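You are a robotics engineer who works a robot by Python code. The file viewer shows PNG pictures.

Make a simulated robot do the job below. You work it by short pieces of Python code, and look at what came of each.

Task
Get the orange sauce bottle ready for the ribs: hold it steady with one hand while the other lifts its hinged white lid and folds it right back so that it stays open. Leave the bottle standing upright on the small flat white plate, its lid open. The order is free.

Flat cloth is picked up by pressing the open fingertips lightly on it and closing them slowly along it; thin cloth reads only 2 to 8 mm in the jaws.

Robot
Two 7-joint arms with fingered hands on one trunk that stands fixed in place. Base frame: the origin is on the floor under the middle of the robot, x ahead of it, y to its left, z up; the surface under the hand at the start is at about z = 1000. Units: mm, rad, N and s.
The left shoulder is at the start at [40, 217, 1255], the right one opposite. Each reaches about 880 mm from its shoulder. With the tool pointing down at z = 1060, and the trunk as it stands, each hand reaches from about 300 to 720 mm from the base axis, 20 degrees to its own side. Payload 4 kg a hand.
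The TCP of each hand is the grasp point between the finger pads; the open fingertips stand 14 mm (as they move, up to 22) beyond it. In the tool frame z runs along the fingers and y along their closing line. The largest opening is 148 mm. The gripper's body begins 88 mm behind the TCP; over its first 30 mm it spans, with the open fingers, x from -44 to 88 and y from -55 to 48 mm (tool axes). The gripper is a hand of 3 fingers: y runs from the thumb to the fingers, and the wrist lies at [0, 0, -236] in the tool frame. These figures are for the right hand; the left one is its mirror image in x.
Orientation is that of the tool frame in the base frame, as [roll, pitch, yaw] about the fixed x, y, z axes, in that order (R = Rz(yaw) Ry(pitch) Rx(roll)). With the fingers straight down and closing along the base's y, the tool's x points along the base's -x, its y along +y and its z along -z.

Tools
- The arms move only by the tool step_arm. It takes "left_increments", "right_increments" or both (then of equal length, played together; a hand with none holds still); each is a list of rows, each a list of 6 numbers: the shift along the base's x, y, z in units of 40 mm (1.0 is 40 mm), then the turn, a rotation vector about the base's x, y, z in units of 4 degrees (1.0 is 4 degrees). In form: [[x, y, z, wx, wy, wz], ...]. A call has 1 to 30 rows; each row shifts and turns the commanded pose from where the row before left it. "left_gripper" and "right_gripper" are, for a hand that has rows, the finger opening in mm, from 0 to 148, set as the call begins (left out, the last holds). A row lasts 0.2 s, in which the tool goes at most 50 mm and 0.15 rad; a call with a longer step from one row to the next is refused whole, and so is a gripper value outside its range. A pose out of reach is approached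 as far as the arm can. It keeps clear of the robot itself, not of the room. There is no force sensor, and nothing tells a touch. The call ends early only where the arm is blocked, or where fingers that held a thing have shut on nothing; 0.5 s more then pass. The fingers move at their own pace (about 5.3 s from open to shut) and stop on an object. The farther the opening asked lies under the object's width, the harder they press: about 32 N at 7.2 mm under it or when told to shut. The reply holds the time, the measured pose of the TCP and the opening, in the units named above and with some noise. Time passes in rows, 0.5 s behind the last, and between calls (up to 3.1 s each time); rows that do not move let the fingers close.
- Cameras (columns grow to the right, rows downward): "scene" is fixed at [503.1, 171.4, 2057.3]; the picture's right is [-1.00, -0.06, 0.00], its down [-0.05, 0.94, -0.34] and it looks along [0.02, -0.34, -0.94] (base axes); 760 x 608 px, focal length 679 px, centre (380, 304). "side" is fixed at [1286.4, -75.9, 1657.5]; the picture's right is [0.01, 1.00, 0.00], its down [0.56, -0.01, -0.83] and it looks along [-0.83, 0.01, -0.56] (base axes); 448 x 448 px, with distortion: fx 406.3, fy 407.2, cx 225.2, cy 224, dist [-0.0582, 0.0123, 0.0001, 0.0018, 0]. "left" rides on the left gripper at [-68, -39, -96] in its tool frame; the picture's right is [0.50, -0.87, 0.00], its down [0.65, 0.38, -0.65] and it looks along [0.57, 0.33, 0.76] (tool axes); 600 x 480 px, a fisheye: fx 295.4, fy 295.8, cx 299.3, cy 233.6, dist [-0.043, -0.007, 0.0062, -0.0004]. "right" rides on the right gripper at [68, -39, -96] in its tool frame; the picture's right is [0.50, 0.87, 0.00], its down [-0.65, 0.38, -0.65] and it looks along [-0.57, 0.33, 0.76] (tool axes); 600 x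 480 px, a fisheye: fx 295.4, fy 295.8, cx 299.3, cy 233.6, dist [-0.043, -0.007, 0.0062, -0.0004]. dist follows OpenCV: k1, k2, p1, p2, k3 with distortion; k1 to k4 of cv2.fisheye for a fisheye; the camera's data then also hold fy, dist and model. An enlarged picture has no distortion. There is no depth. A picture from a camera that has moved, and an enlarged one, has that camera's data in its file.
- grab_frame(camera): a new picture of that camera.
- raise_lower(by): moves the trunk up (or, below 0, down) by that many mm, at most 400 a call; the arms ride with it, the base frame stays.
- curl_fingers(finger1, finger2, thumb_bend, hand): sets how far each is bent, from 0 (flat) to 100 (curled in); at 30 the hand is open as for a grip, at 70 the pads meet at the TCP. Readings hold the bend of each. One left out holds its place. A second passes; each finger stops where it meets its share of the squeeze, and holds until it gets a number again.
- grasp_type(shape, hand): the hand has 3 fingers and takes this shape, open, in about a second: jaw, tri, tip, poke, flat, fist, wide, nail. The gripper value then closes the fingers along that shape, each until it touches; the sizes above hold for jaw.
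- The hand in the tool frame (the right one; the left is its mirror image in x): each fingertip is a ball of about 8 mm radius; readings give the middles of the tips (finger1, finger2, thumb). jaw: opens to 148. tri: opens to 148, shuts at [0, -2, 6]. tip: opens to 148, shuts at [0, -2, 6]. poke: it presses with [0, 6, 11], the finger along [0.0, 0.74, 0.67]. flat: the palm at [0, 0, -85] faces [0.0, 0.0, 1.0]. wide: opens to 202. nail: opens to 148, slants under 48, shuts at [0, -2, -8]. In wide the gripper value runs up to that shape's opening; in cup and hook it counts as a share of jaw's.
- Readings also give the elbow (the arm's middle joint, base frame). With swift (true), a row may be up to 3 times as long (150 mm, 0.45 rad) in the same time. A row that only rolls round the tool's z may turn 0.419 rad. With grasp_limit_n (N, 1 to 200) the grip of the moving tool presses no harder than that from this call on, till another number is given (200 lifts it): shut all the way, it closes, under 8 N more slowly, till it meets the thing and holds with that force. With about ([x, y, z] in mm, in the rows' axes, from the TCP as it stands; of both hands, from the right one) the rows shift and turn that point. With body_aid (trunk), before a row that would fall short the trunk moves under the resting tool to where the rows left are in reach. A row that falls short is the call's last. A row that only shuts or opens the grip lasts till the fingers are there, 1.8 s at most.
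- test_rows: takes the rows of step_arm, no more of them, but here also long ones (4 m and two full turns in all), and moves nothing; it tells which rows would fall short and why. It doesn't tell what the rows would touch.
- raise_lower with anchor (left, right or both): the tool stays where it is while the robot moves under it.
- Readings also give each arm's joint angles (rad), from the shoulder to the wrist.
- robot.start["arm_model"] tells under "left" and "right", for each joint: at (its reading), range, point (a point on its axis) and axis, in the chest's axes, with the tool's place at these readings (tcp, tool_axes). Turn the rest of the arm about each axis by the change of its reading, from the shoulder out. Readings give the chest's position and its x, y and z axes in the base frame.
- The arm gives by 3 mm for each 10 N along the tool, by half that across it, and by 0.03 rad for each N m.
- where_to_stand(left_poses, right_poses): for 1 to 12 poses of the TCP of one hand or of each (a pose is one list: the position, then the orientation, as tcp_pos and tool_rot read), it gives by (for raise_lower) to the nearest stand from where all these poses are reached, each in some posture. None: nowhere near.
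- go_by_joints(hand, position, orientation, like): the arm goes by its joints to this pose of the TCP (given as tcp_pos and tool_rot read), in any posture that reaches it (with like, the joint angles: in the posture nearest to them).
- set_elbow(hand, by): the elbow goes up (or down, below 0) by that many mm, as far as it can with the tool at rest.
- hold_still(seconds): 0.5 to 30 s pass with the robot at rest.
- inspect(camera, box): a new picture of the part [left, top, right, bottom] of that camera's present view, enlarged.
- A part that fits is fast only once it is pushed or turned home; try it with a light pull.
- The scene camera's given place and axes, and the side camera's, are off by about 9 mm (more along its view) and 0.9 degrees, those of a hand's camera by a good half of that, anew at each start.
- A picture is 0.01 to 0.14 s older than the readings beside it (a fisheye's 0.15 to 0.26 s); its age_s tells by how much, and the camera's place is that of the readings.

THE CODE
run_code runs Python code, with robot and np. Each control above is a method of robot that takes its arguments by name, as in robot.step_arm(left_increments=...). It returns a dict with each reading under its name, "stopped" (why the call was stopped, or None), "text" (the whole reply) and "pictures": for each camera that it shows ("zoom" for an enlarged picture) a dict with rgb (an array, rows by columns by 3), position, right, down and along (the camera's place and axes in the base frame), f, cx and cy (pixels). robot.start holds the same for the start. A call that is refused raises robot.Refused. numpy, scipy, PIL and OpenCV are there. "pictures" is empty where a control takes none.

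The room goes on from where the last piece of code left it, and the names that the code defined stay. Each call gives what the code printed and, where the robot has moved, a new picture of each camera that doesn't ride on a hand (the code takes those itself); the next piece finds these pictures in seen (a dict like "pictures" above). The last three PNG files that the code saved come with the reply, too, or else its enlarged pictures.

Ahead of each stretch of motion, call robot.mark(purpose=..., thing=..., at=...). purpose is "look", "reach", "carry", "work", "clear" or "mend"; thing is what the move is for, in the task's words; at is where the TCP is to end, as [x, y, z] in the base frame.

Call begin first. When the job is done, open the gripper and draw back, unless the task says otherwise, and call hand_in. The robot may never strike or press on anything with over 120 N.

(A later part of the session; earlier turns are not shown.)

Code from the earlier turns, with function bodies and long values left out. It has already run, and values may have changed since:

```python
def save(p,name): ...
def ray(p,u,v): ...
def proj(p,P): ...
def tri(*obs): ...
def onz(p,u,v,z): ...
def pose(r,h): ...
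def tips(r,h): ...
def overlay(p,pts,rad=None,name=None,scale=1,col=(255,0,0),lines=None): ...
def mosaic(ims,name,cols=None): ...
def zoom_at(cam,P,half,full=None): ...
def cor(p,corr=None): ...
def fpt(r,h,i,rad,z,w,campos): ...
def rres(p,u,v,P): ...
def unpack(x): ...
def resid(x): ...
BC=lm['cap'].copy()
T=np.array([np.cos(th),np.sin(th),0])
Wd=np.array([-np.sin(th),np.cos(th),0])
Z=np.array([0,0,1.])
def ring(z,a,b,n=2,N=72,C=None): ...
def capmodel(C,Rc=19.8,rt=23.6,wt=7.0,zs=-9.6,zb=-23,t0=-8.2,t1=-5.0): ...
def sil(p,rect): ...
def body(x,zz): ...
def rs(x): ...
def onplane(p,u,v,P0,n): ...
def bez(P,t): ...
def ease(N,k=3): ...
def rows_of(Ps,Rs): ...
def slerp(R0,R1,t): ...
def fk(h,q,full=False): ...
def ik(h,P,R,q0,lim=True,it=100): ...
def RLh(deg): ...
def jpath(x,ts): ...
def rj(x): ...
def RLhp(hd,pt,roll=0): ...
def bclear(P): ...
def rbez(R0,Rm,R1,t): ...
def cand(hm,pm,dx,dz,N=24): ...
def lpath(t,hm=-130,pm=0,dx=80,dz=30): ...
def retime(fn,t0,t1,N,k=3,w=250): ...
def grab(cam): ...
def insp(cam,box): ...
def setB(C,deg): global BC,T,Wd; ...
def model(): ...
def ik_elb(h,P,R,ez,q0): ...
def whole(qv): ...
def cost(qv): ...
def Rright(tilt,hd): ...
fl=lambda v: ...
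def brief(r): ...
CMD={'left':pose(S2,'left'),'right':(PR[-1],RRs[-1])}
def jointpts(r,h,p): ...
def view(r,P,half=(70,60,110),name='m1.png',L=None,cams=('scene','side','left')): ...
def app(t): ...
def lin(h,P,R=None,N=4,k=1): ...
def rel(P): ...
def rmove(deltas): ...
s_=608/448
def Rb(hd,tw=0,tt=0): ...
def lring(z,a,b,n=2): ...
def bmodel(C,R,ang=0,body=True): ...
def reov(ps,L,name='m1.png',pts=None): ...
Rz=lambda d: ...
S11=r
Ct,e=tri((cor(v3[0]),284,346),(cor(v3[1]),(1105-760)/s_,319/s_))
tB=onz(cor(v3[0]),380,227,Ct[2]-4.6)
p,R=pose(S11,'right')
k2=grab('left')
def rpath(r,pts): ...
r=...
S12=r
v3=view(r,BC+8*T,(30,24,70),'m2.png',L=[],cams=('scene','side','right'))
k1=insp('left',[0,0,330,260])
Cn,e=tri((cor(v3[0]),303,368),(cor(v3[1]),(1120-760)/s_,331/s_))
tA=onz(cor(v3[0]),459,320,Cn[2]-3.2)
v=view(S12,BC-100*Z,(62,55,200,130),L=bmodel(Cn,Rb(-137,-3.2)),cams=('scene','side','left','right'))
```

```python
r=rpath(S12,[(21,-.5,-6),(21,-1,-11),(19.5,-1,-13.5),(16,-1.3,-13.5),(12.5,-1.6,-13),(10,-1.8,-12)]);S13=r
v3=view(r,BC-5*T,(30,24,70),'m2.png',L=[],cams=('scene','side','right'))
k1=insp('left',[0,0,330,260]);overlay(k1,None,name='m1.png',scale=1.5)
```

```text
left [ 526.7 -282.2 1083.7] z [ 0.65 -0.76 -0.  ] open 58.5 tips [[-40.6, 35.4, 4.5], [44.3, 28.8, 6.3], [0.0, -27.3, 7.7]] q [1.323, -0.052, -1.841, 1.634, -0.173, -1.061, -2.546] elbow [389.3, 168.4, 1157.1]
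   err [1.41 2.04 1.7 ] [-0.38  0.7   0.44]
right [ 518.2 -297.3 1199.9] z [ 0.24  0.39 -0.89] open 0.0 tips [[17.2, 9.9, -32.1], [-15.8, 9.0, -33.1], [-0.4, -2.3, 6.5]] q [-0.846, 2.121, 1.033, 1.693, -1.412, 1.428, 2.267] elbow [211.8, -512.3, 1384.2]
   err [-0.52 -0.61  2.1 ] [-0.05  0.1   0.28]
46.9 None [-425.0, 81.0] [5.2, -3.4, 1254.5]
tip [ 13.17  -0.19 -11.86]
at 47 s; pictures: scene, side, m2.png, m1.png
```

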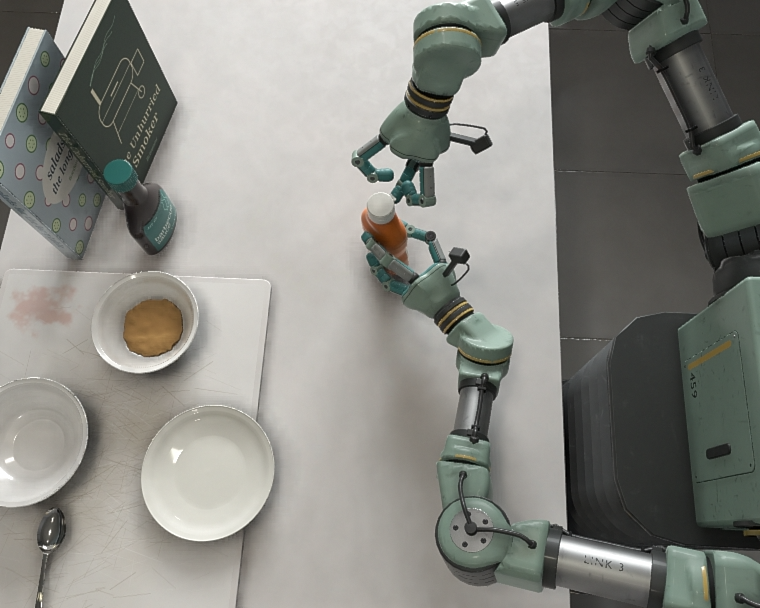

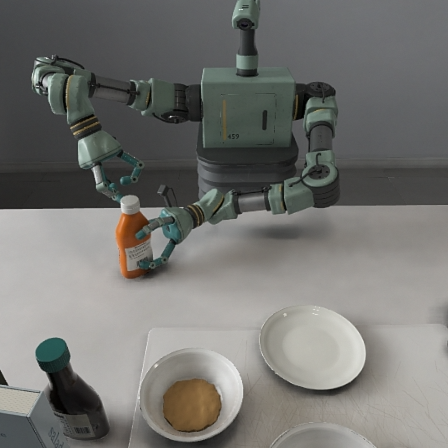

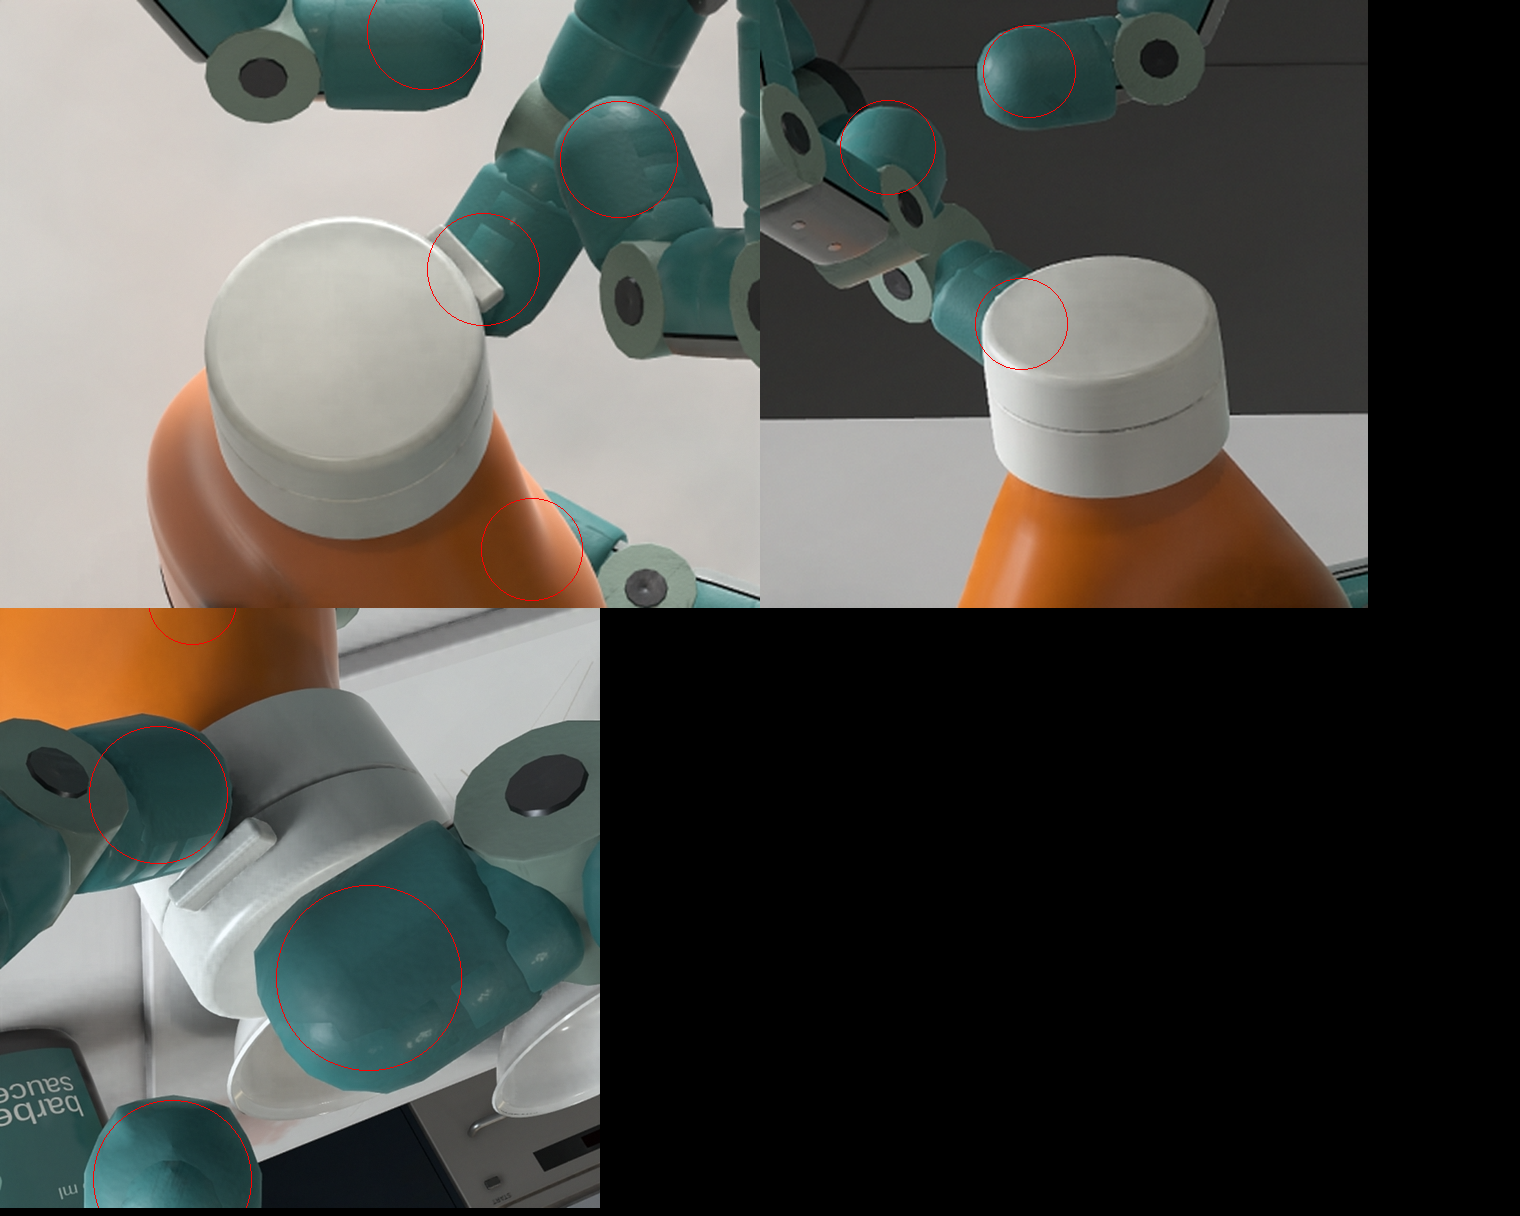

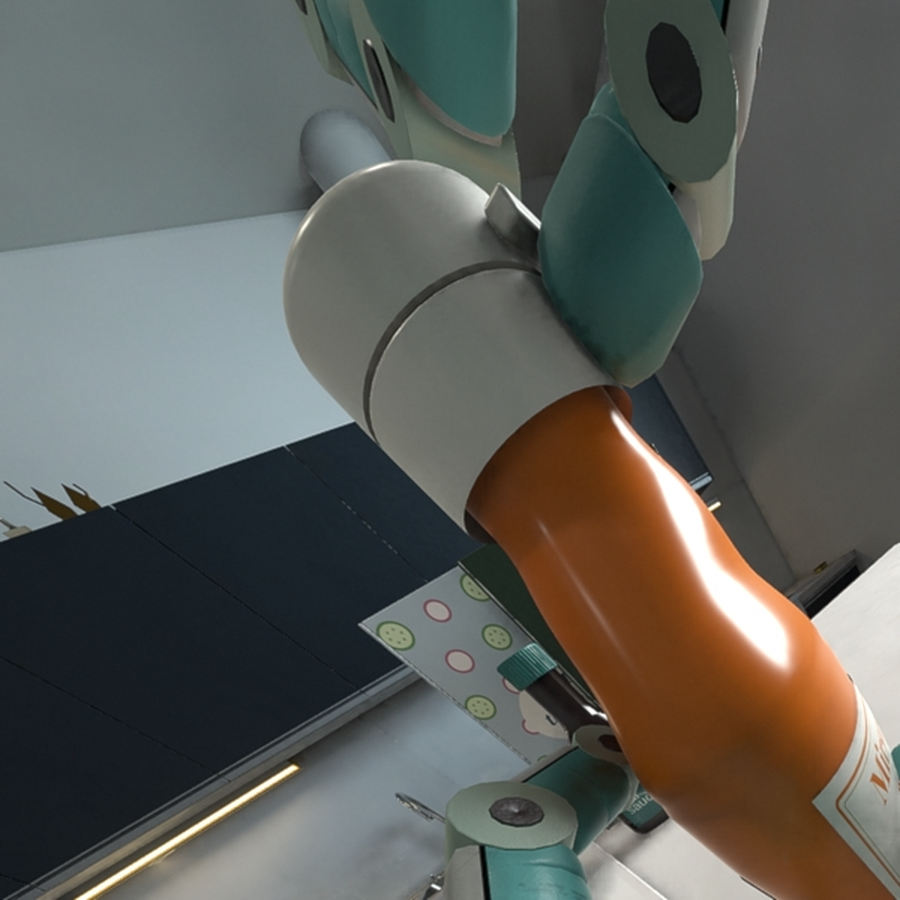

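```python
r=rmove([(-1.8,0,3),(-3.4,0,6),(-5,0,9),(-6.3,0,12),(-7.3,.5,15.5),(-8,1,20)]);S14=r
v3=view(r,BC-10*T+10*Z,(36,28,90),'m2.png',L=[],cams=('scene','side','right'))
k1=insp('left',[0,0,330,260]);overlay(k1,None,name='m1.png',scale=1.5)
```

```text
left [ 525.4 -284.7 1082.3] z [ 0.64 -0.77 -0.01] open 57.5 tips [[-42.5, 31.7, 4.9], [43.6, 30.1, 5.8], [0.0, -27.3, 7.7]] q [1.326, -0.058, -1.847, 1.635, -0.171, -1.065, -2.555] elbow [391.9, 166.3, 1162.7]
   err [ 0.11 -0.46  0.3 ] [0.28 0.19 0.04]
right [ 524.1 -293.8 1217.2] z [ 0.24  0.39 -0.89] open 0.0 tips [[17.2, 9.9, -32.1], [-15.8, 9.0, -33.1], [0.1, 2.7, 5.8]] q [-0.826, 2.161, 1.037, 1.642, -1.389, 1.459, 2.244] elbow [215.8, -506.1, 1395.9]
   err [-1.16 -1.83 -0.6 ] [-0.05  0.1   0.28]
48.8 None [-425.0, 81.0] [5.6, -3.8, 1254.4]
tip [ 2.61 -0.3   8.33]
at 49 s; pictures: scene, side, m2.png, m1.png
```

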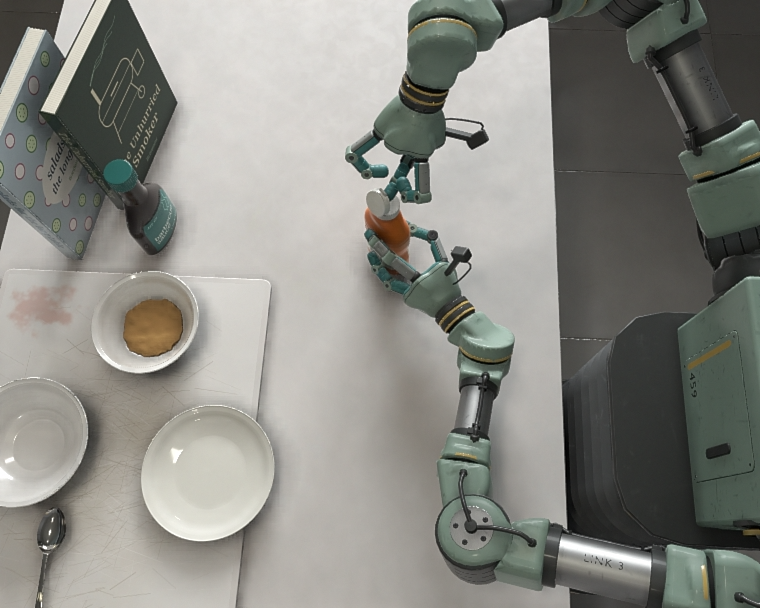

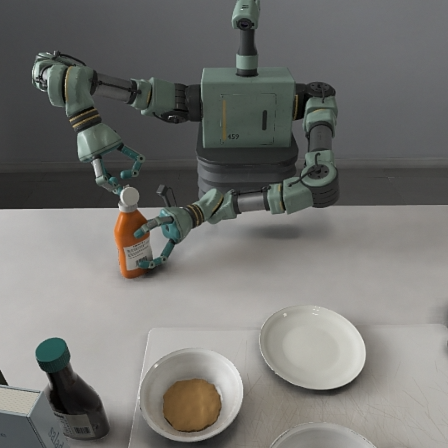

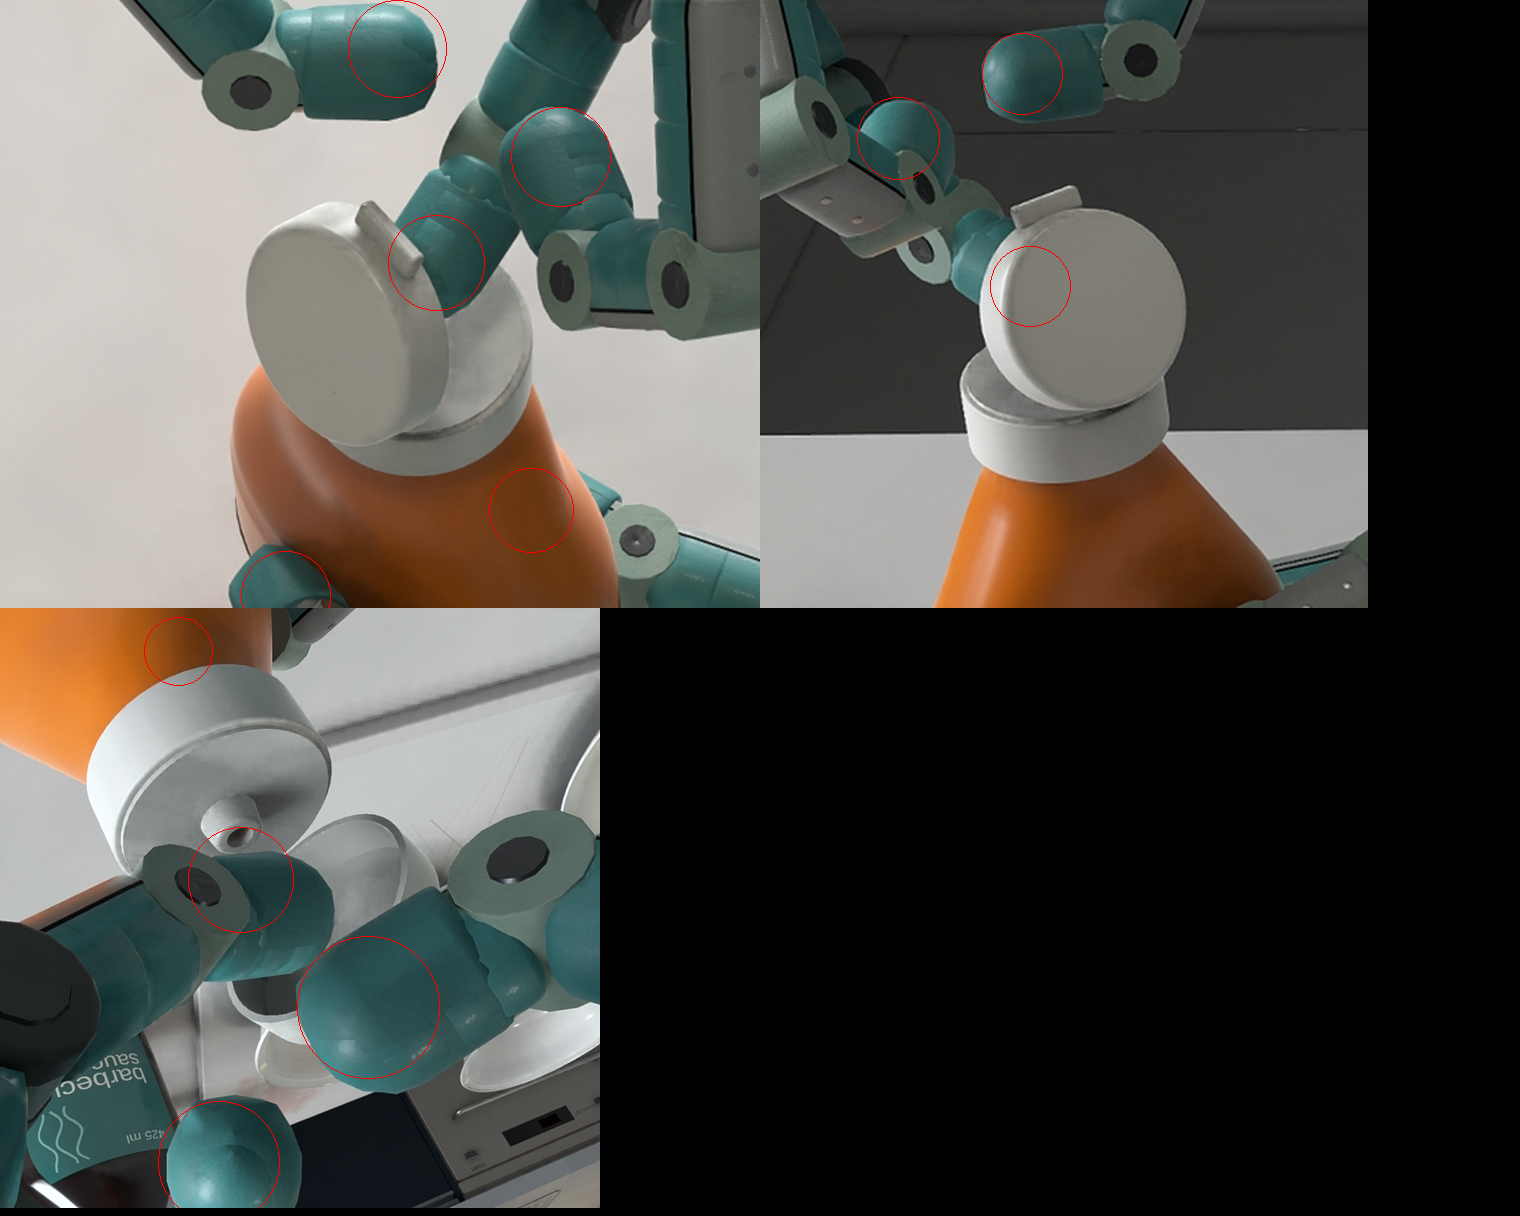

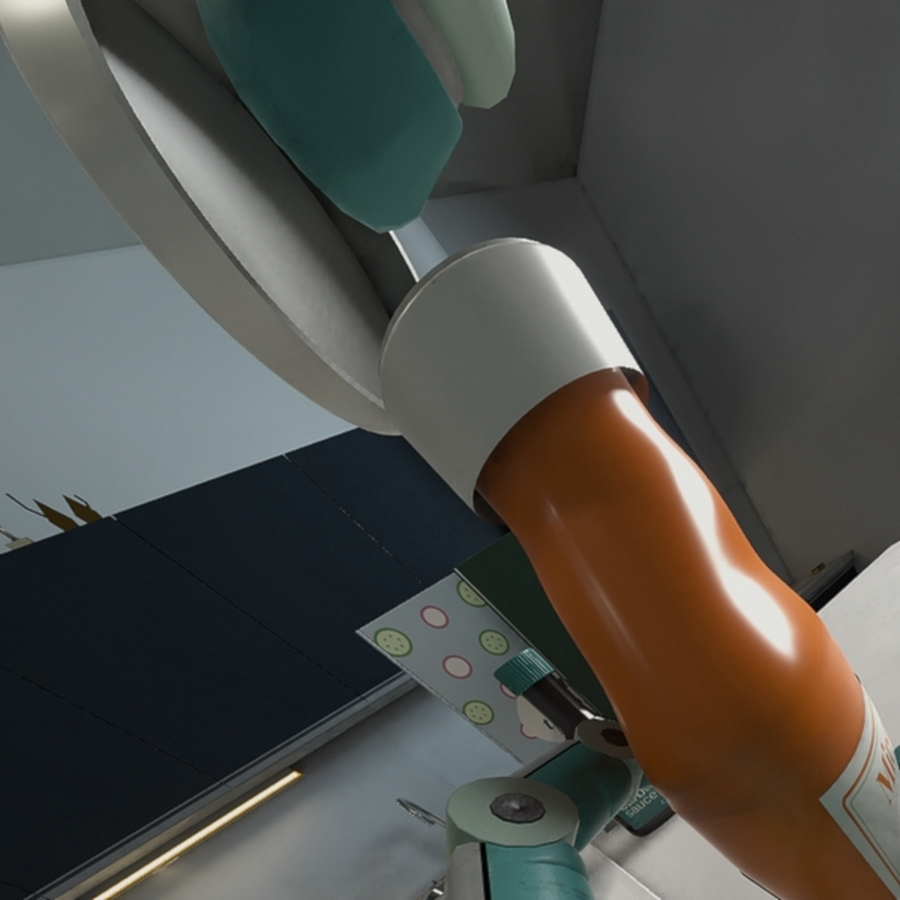

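```python
Lc,e=tri((cor(v3[0]),327,333),(cor(v3[1]),(1096-760)/s_,307/s_));print(rel(Lc),e)
t1,e=tri((cor(v3[0]),419,260),(cor(v3[1]),(1075-760)/s_,187/s_));print(rel(t1),e)
t2,e=tri((cor(v3[0]),367,203),(cor(v3[1]),(1014-760)/s_,208/s_));print(rel(t2),e)
Cn=BC-4.5*T-0.8*Wd+0.3*Z
reov(v3,bmodel(Cn,Rb(-137,-2),53,False),'m2.png')
```

```text
[-21.62  -0.81  13.55] [0.2, 0.2]
[-7.59 -7.95 32.04] [0.2, 0.2]
[-7.35  5.52 32.39] [0.1, 0.1]
at 49 s; pictures: m2.png
```

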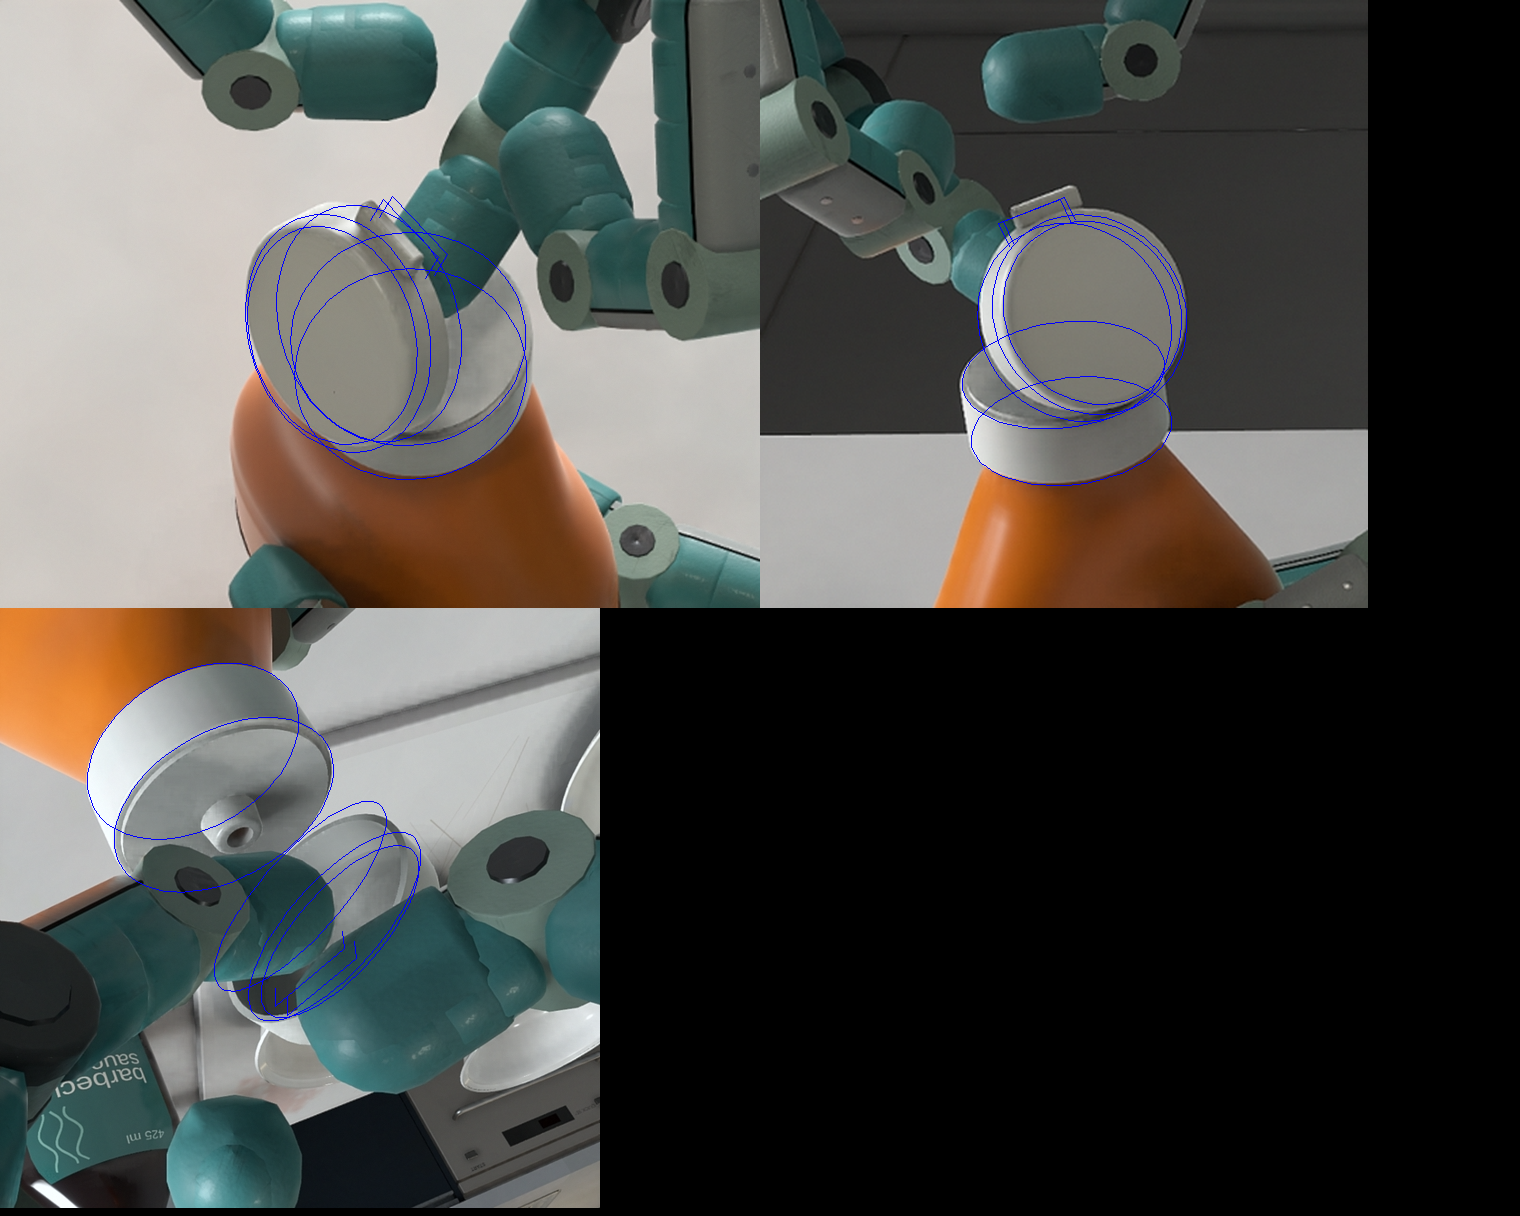

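```python
Hs,Hz=-22.5,-9.0
arc=lambda a,R=33,w=-1:(Hs+R*np.cos(np.radians(a)),w,Hz+R*np.sin(np.radians(a)))
r=rpath(S14,[arc(42,31.5),arc(53,32.5)]+[arc(a) for a in (65,77,89,101,112,121,126)]);S15=r
v3=view(r,BC-25*T+0*Z,(38,30,90),'m2.png',L=[],cams=('scene','side','right'))
k1=insp('left',[0,0,330,260]);overlay(k1,None,name='m1.png',scale=1.2)
```

```text
left [ 525.8 -284.3 1082.4] z [ 0.65 -0.76 -0.01] open 58.1 tips [[-42.5, 31.7, 4.9], [42.4, 29.6, 6.5], [0.0, -27.3, 7.7]] q [1.325, -0.056, -1.847, 1.634, -0.171, -1.065, -2.553] elbow [391.2, 168.9, 1158.6]
   err [ 0.51 -0.06  0.4 ] [0.17 0.28 0.14]
right [ 556.  -261.2 1227.5] z [ 0.24  0.39 -0.89] open 0.0 tips [[17.2, 9.9, -32.1], [-15.8, 9.0, -33.1], [-0.5, 0.1, 6.3]] q [-0.887, 2.279, 1.08, 1.529, -1.36, 1.45, 2.253] elbow [249.5, -477.6, 1406.7]
   err [-1.33 -0.1   0.33] [-0.05  0.1   0.28]
51.0 None [-425.0, 81.0] [5.7, -3.5, 1254.6]
tip [-41.1   -1.26  17.  ]
at 51 s; pictures: scene, side, m2.png, m1.png
```

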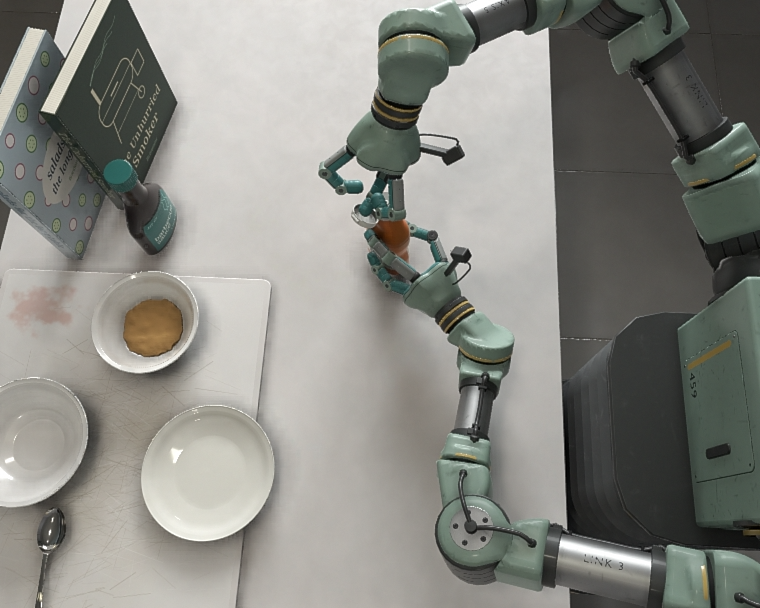

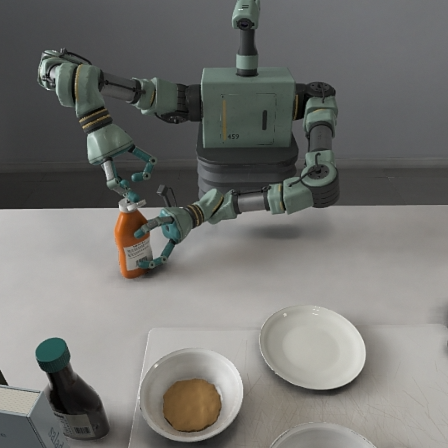

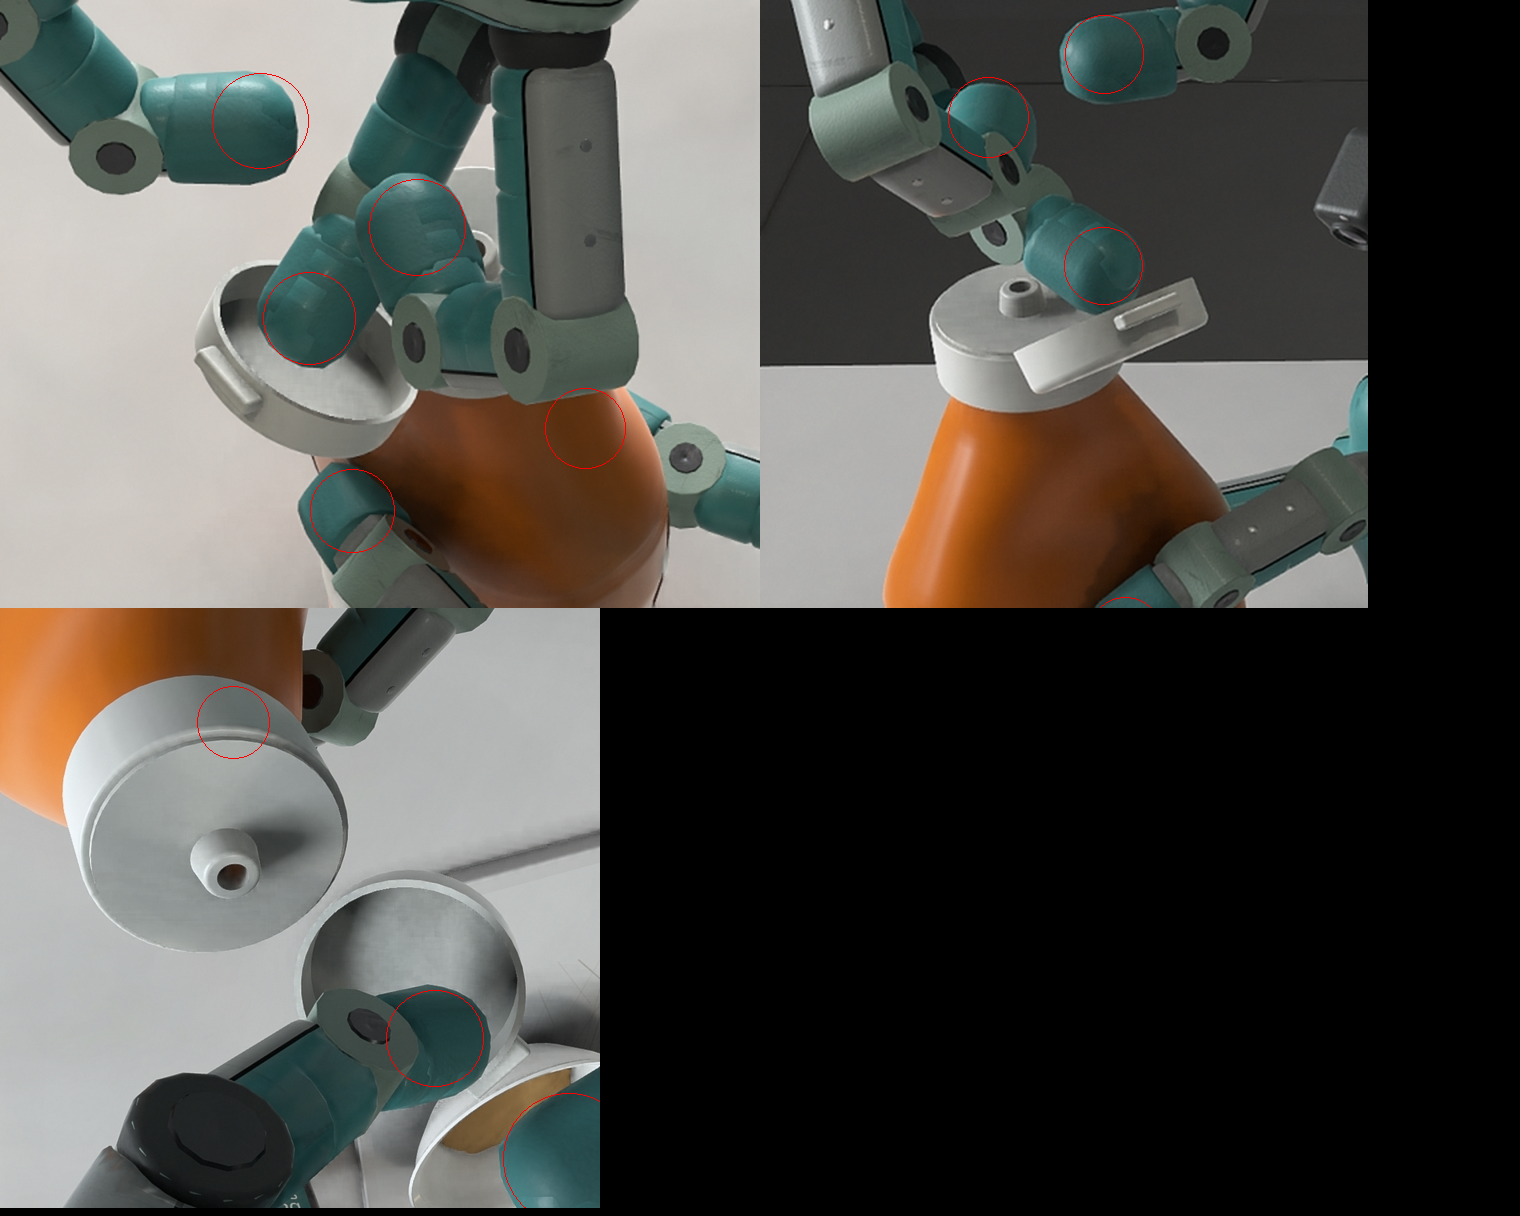

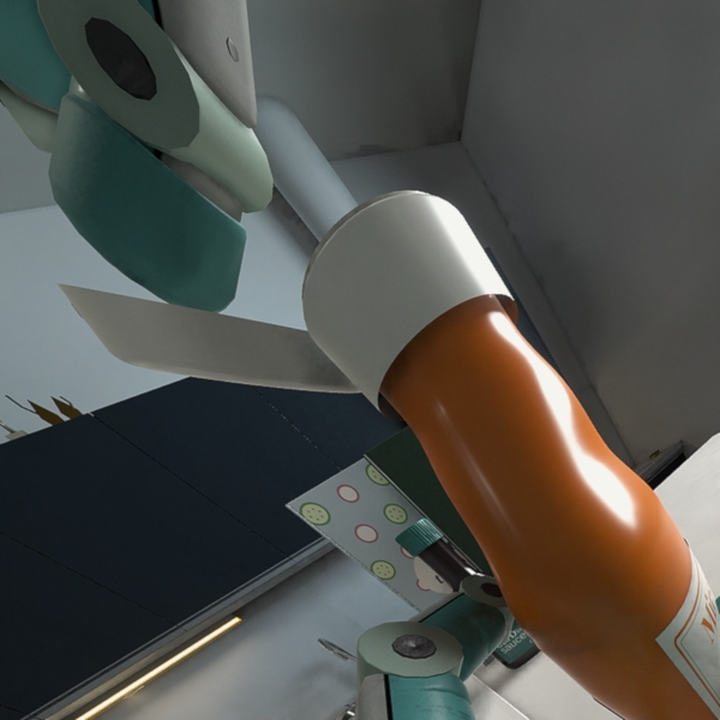

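```python
sp,e=tri((cor(v3[2]),233,877-608),(cor(v3[1]),(1018-760)/s_,286/s_));print('spout',rel(sp),e)
tm_,e=tri((cor(v3[0]),220,382),(cor(v3[1]),(1146-760)/s_,311/s_));print('tab',rel(tm_),e)
r=rpath(S15,[arc(a) for a in (133,140,146,150)]);S16=r
v3=view(r,BC-25*T+0*Z,(38,30,90),'m2.png',L=[],cams=('scene','side','right'))
k1=insp('left',[0,0,330,260]);overlay(k1,None,name='m1.png',scale=1.2)
```

```text
spout [-5.67 -0.54 -2.91] [0.8, 0.8]
tab [-59.7    0.54  14.68] [0.4, 0.4]
left [ 527.8 -282.1 1083.5] z [ 0.65 -0.76 -0.  ] open 58.4 tips [[-41.3, 34.0, 4.8], [44.0, 28.7, 5.9], [0.0, -27.3, 7.7]] q [1.323, -0.054, -1.841, 1.632, -0.173, -1.061, -2.546] elbow [388.2, 166.0, 1158.2]
   err [2.51 2.14 1.5 ] [-0.36  0.64  0.5 ]
right [ 563.8 -255.5 1220.3] z [ 0.24  0.39 -0.89] open 0.0 tips [[17.2, 9.9, -32.1], [-15.8, 9.0, -33.1], [0.2, 3.2, 4.0]] q [-0.908, 2.295, 1.08, 1.52, -1.354, 1.419, 2.265] elbow [255.7, -470.7, 1407.7]
   err [-1.   -1.02  2.63] [-0.06 -0.03  0.22]
52.5 None [-425.0, 81.0] [5.6, -1.5, 1254.6]
tip [-52.17  -1.22  13.26]
at 52 s; pictures: scene, side, m2.png, m1.png
```

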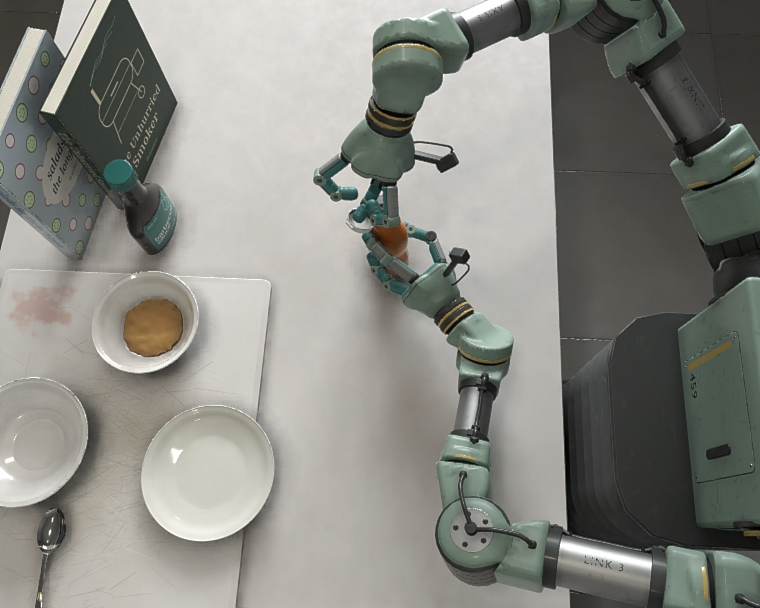

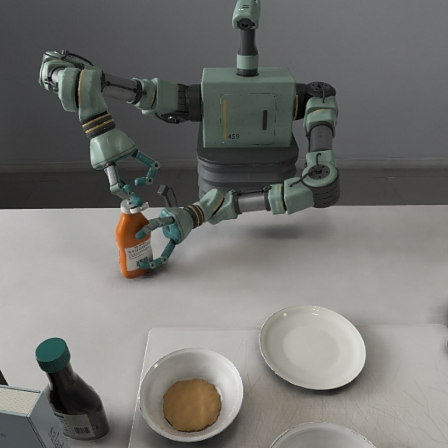

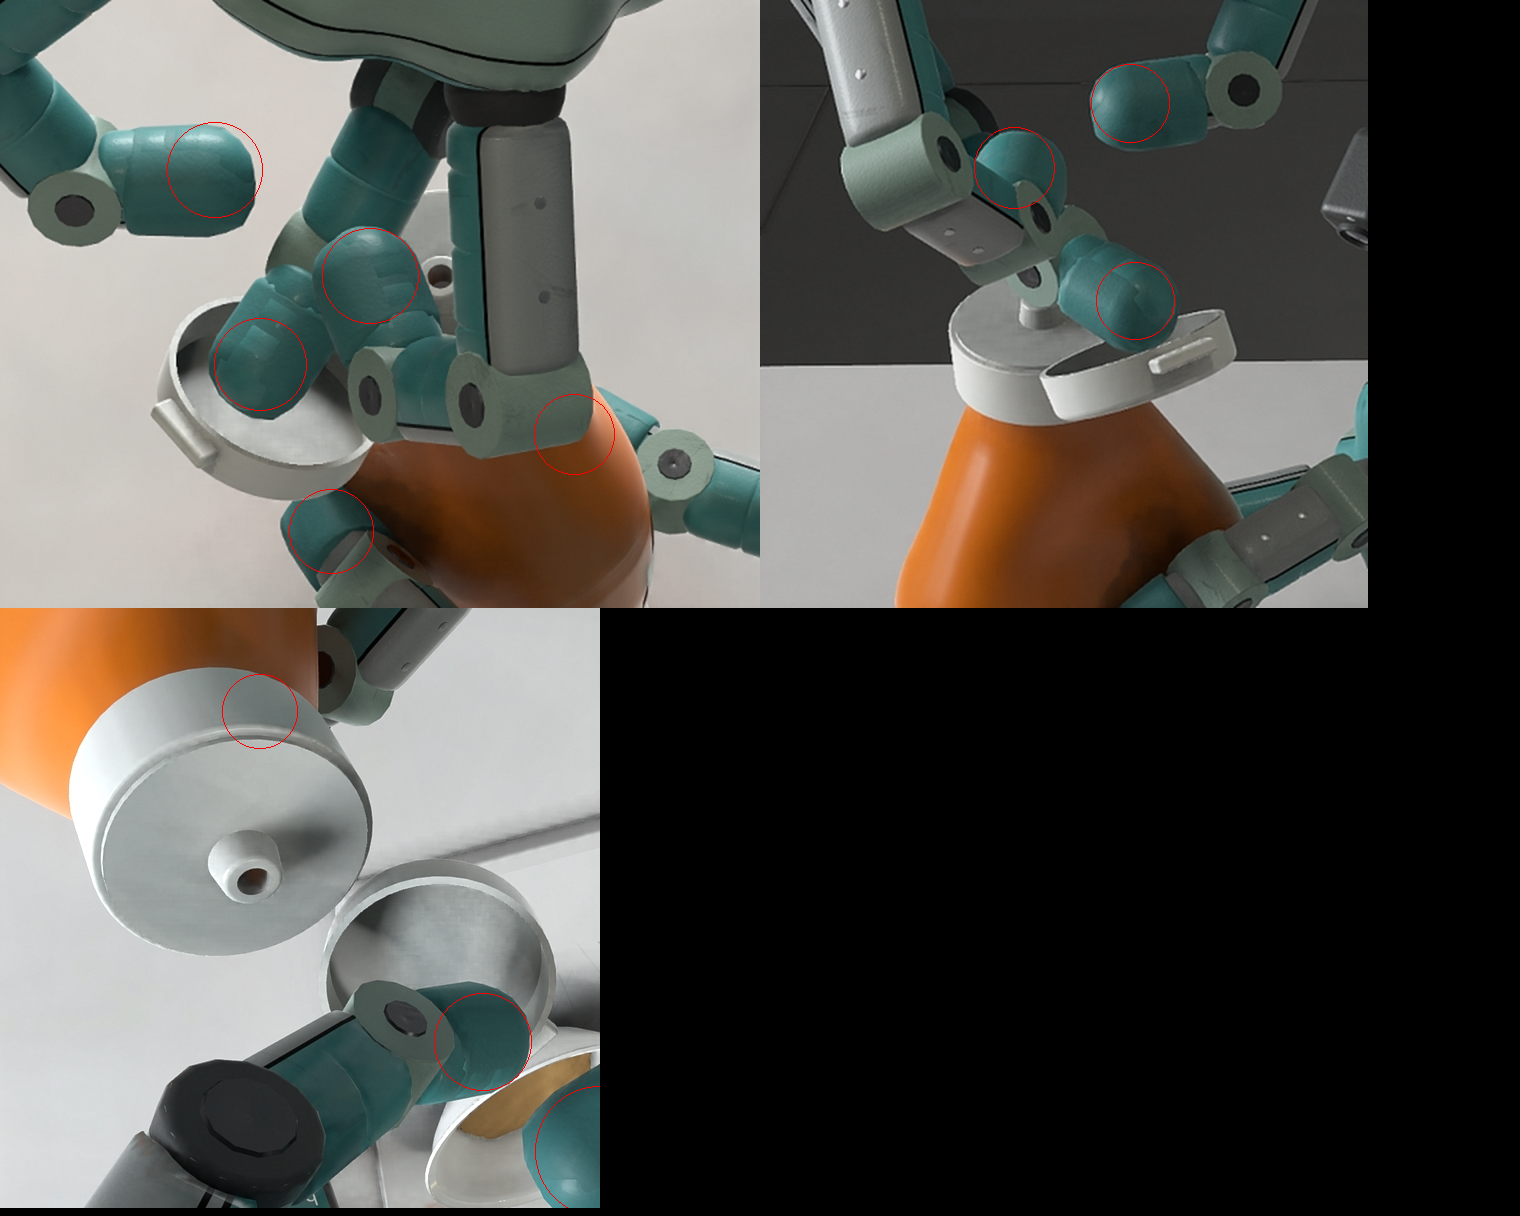

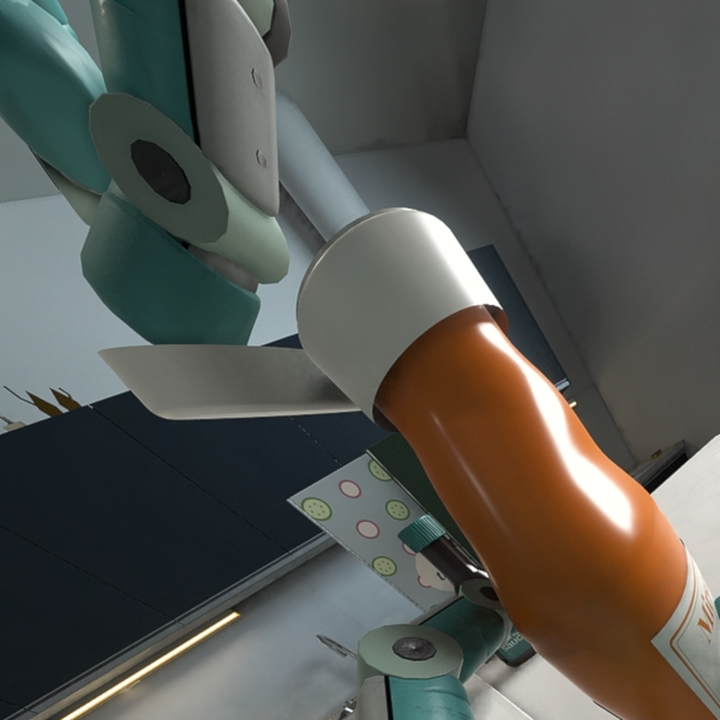

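```python
P0,R0=CMD['right'];t=ease(8,3)
end=P0+np.array([-60,-85,85.])
PR=bez([P0,P0+20*T+35*Z,end],t)
robot.mark(purpose='clear',thing='hinged white lid',at=fl(end))
r=robot.step_arm(right_increments=rows_of(PR,[R0]*9));CMD['right']=(end,R0);brief(r);S17=r
v3=view(r,BC-25*T+0*Z,(38,30,60),'m2.png',L=[],cams=('scene','side','right'))
v=view(r,BC-100*Z,(62,55,200,100),L=bmodel(BC-5*T+.3*Z,Rb(-137,-2),145),cams=('scene','side','left','right'))
```

```text
left [ 525.6 -284.9 1082.4] z [ 0.64 -0.77 -0.01] open 57.9 tips [[-42.0, 33.3, 5.4], [44.0, 28.7, 5.9], [0.4, -29.0, 7.9]] q [1.326, -0.056, -1.847, 1.634, -0.173, -1.063, -2.555] elbow [392.0, 166.6, 1160.2]
   err [ 0.31 -0.66  0.4 ] [0.28 0.19 0.1 ]
right [ 504.3 -340.4 1300.8] z [ 0.24  0.39 -0.89] open 0.0 tips [[17.2, 9.9, -32.1], [-15.8, 9.0, -33.1], [0.2, 0.5, 6.1]] q [-0.649, 2.166, 1.0, 1.456, -1.401, 1.761, 2.0] elbow [189.4, -501.9, 1427.5]
   err [-0.5  -0.92 -1.87] [0.01 0.2  0.28]
54.7 None [-425.0, 81.0] [5.3, -2.0, 1254.3]
at 55 s; pictures: scene, side, m2.png, m1.png
```

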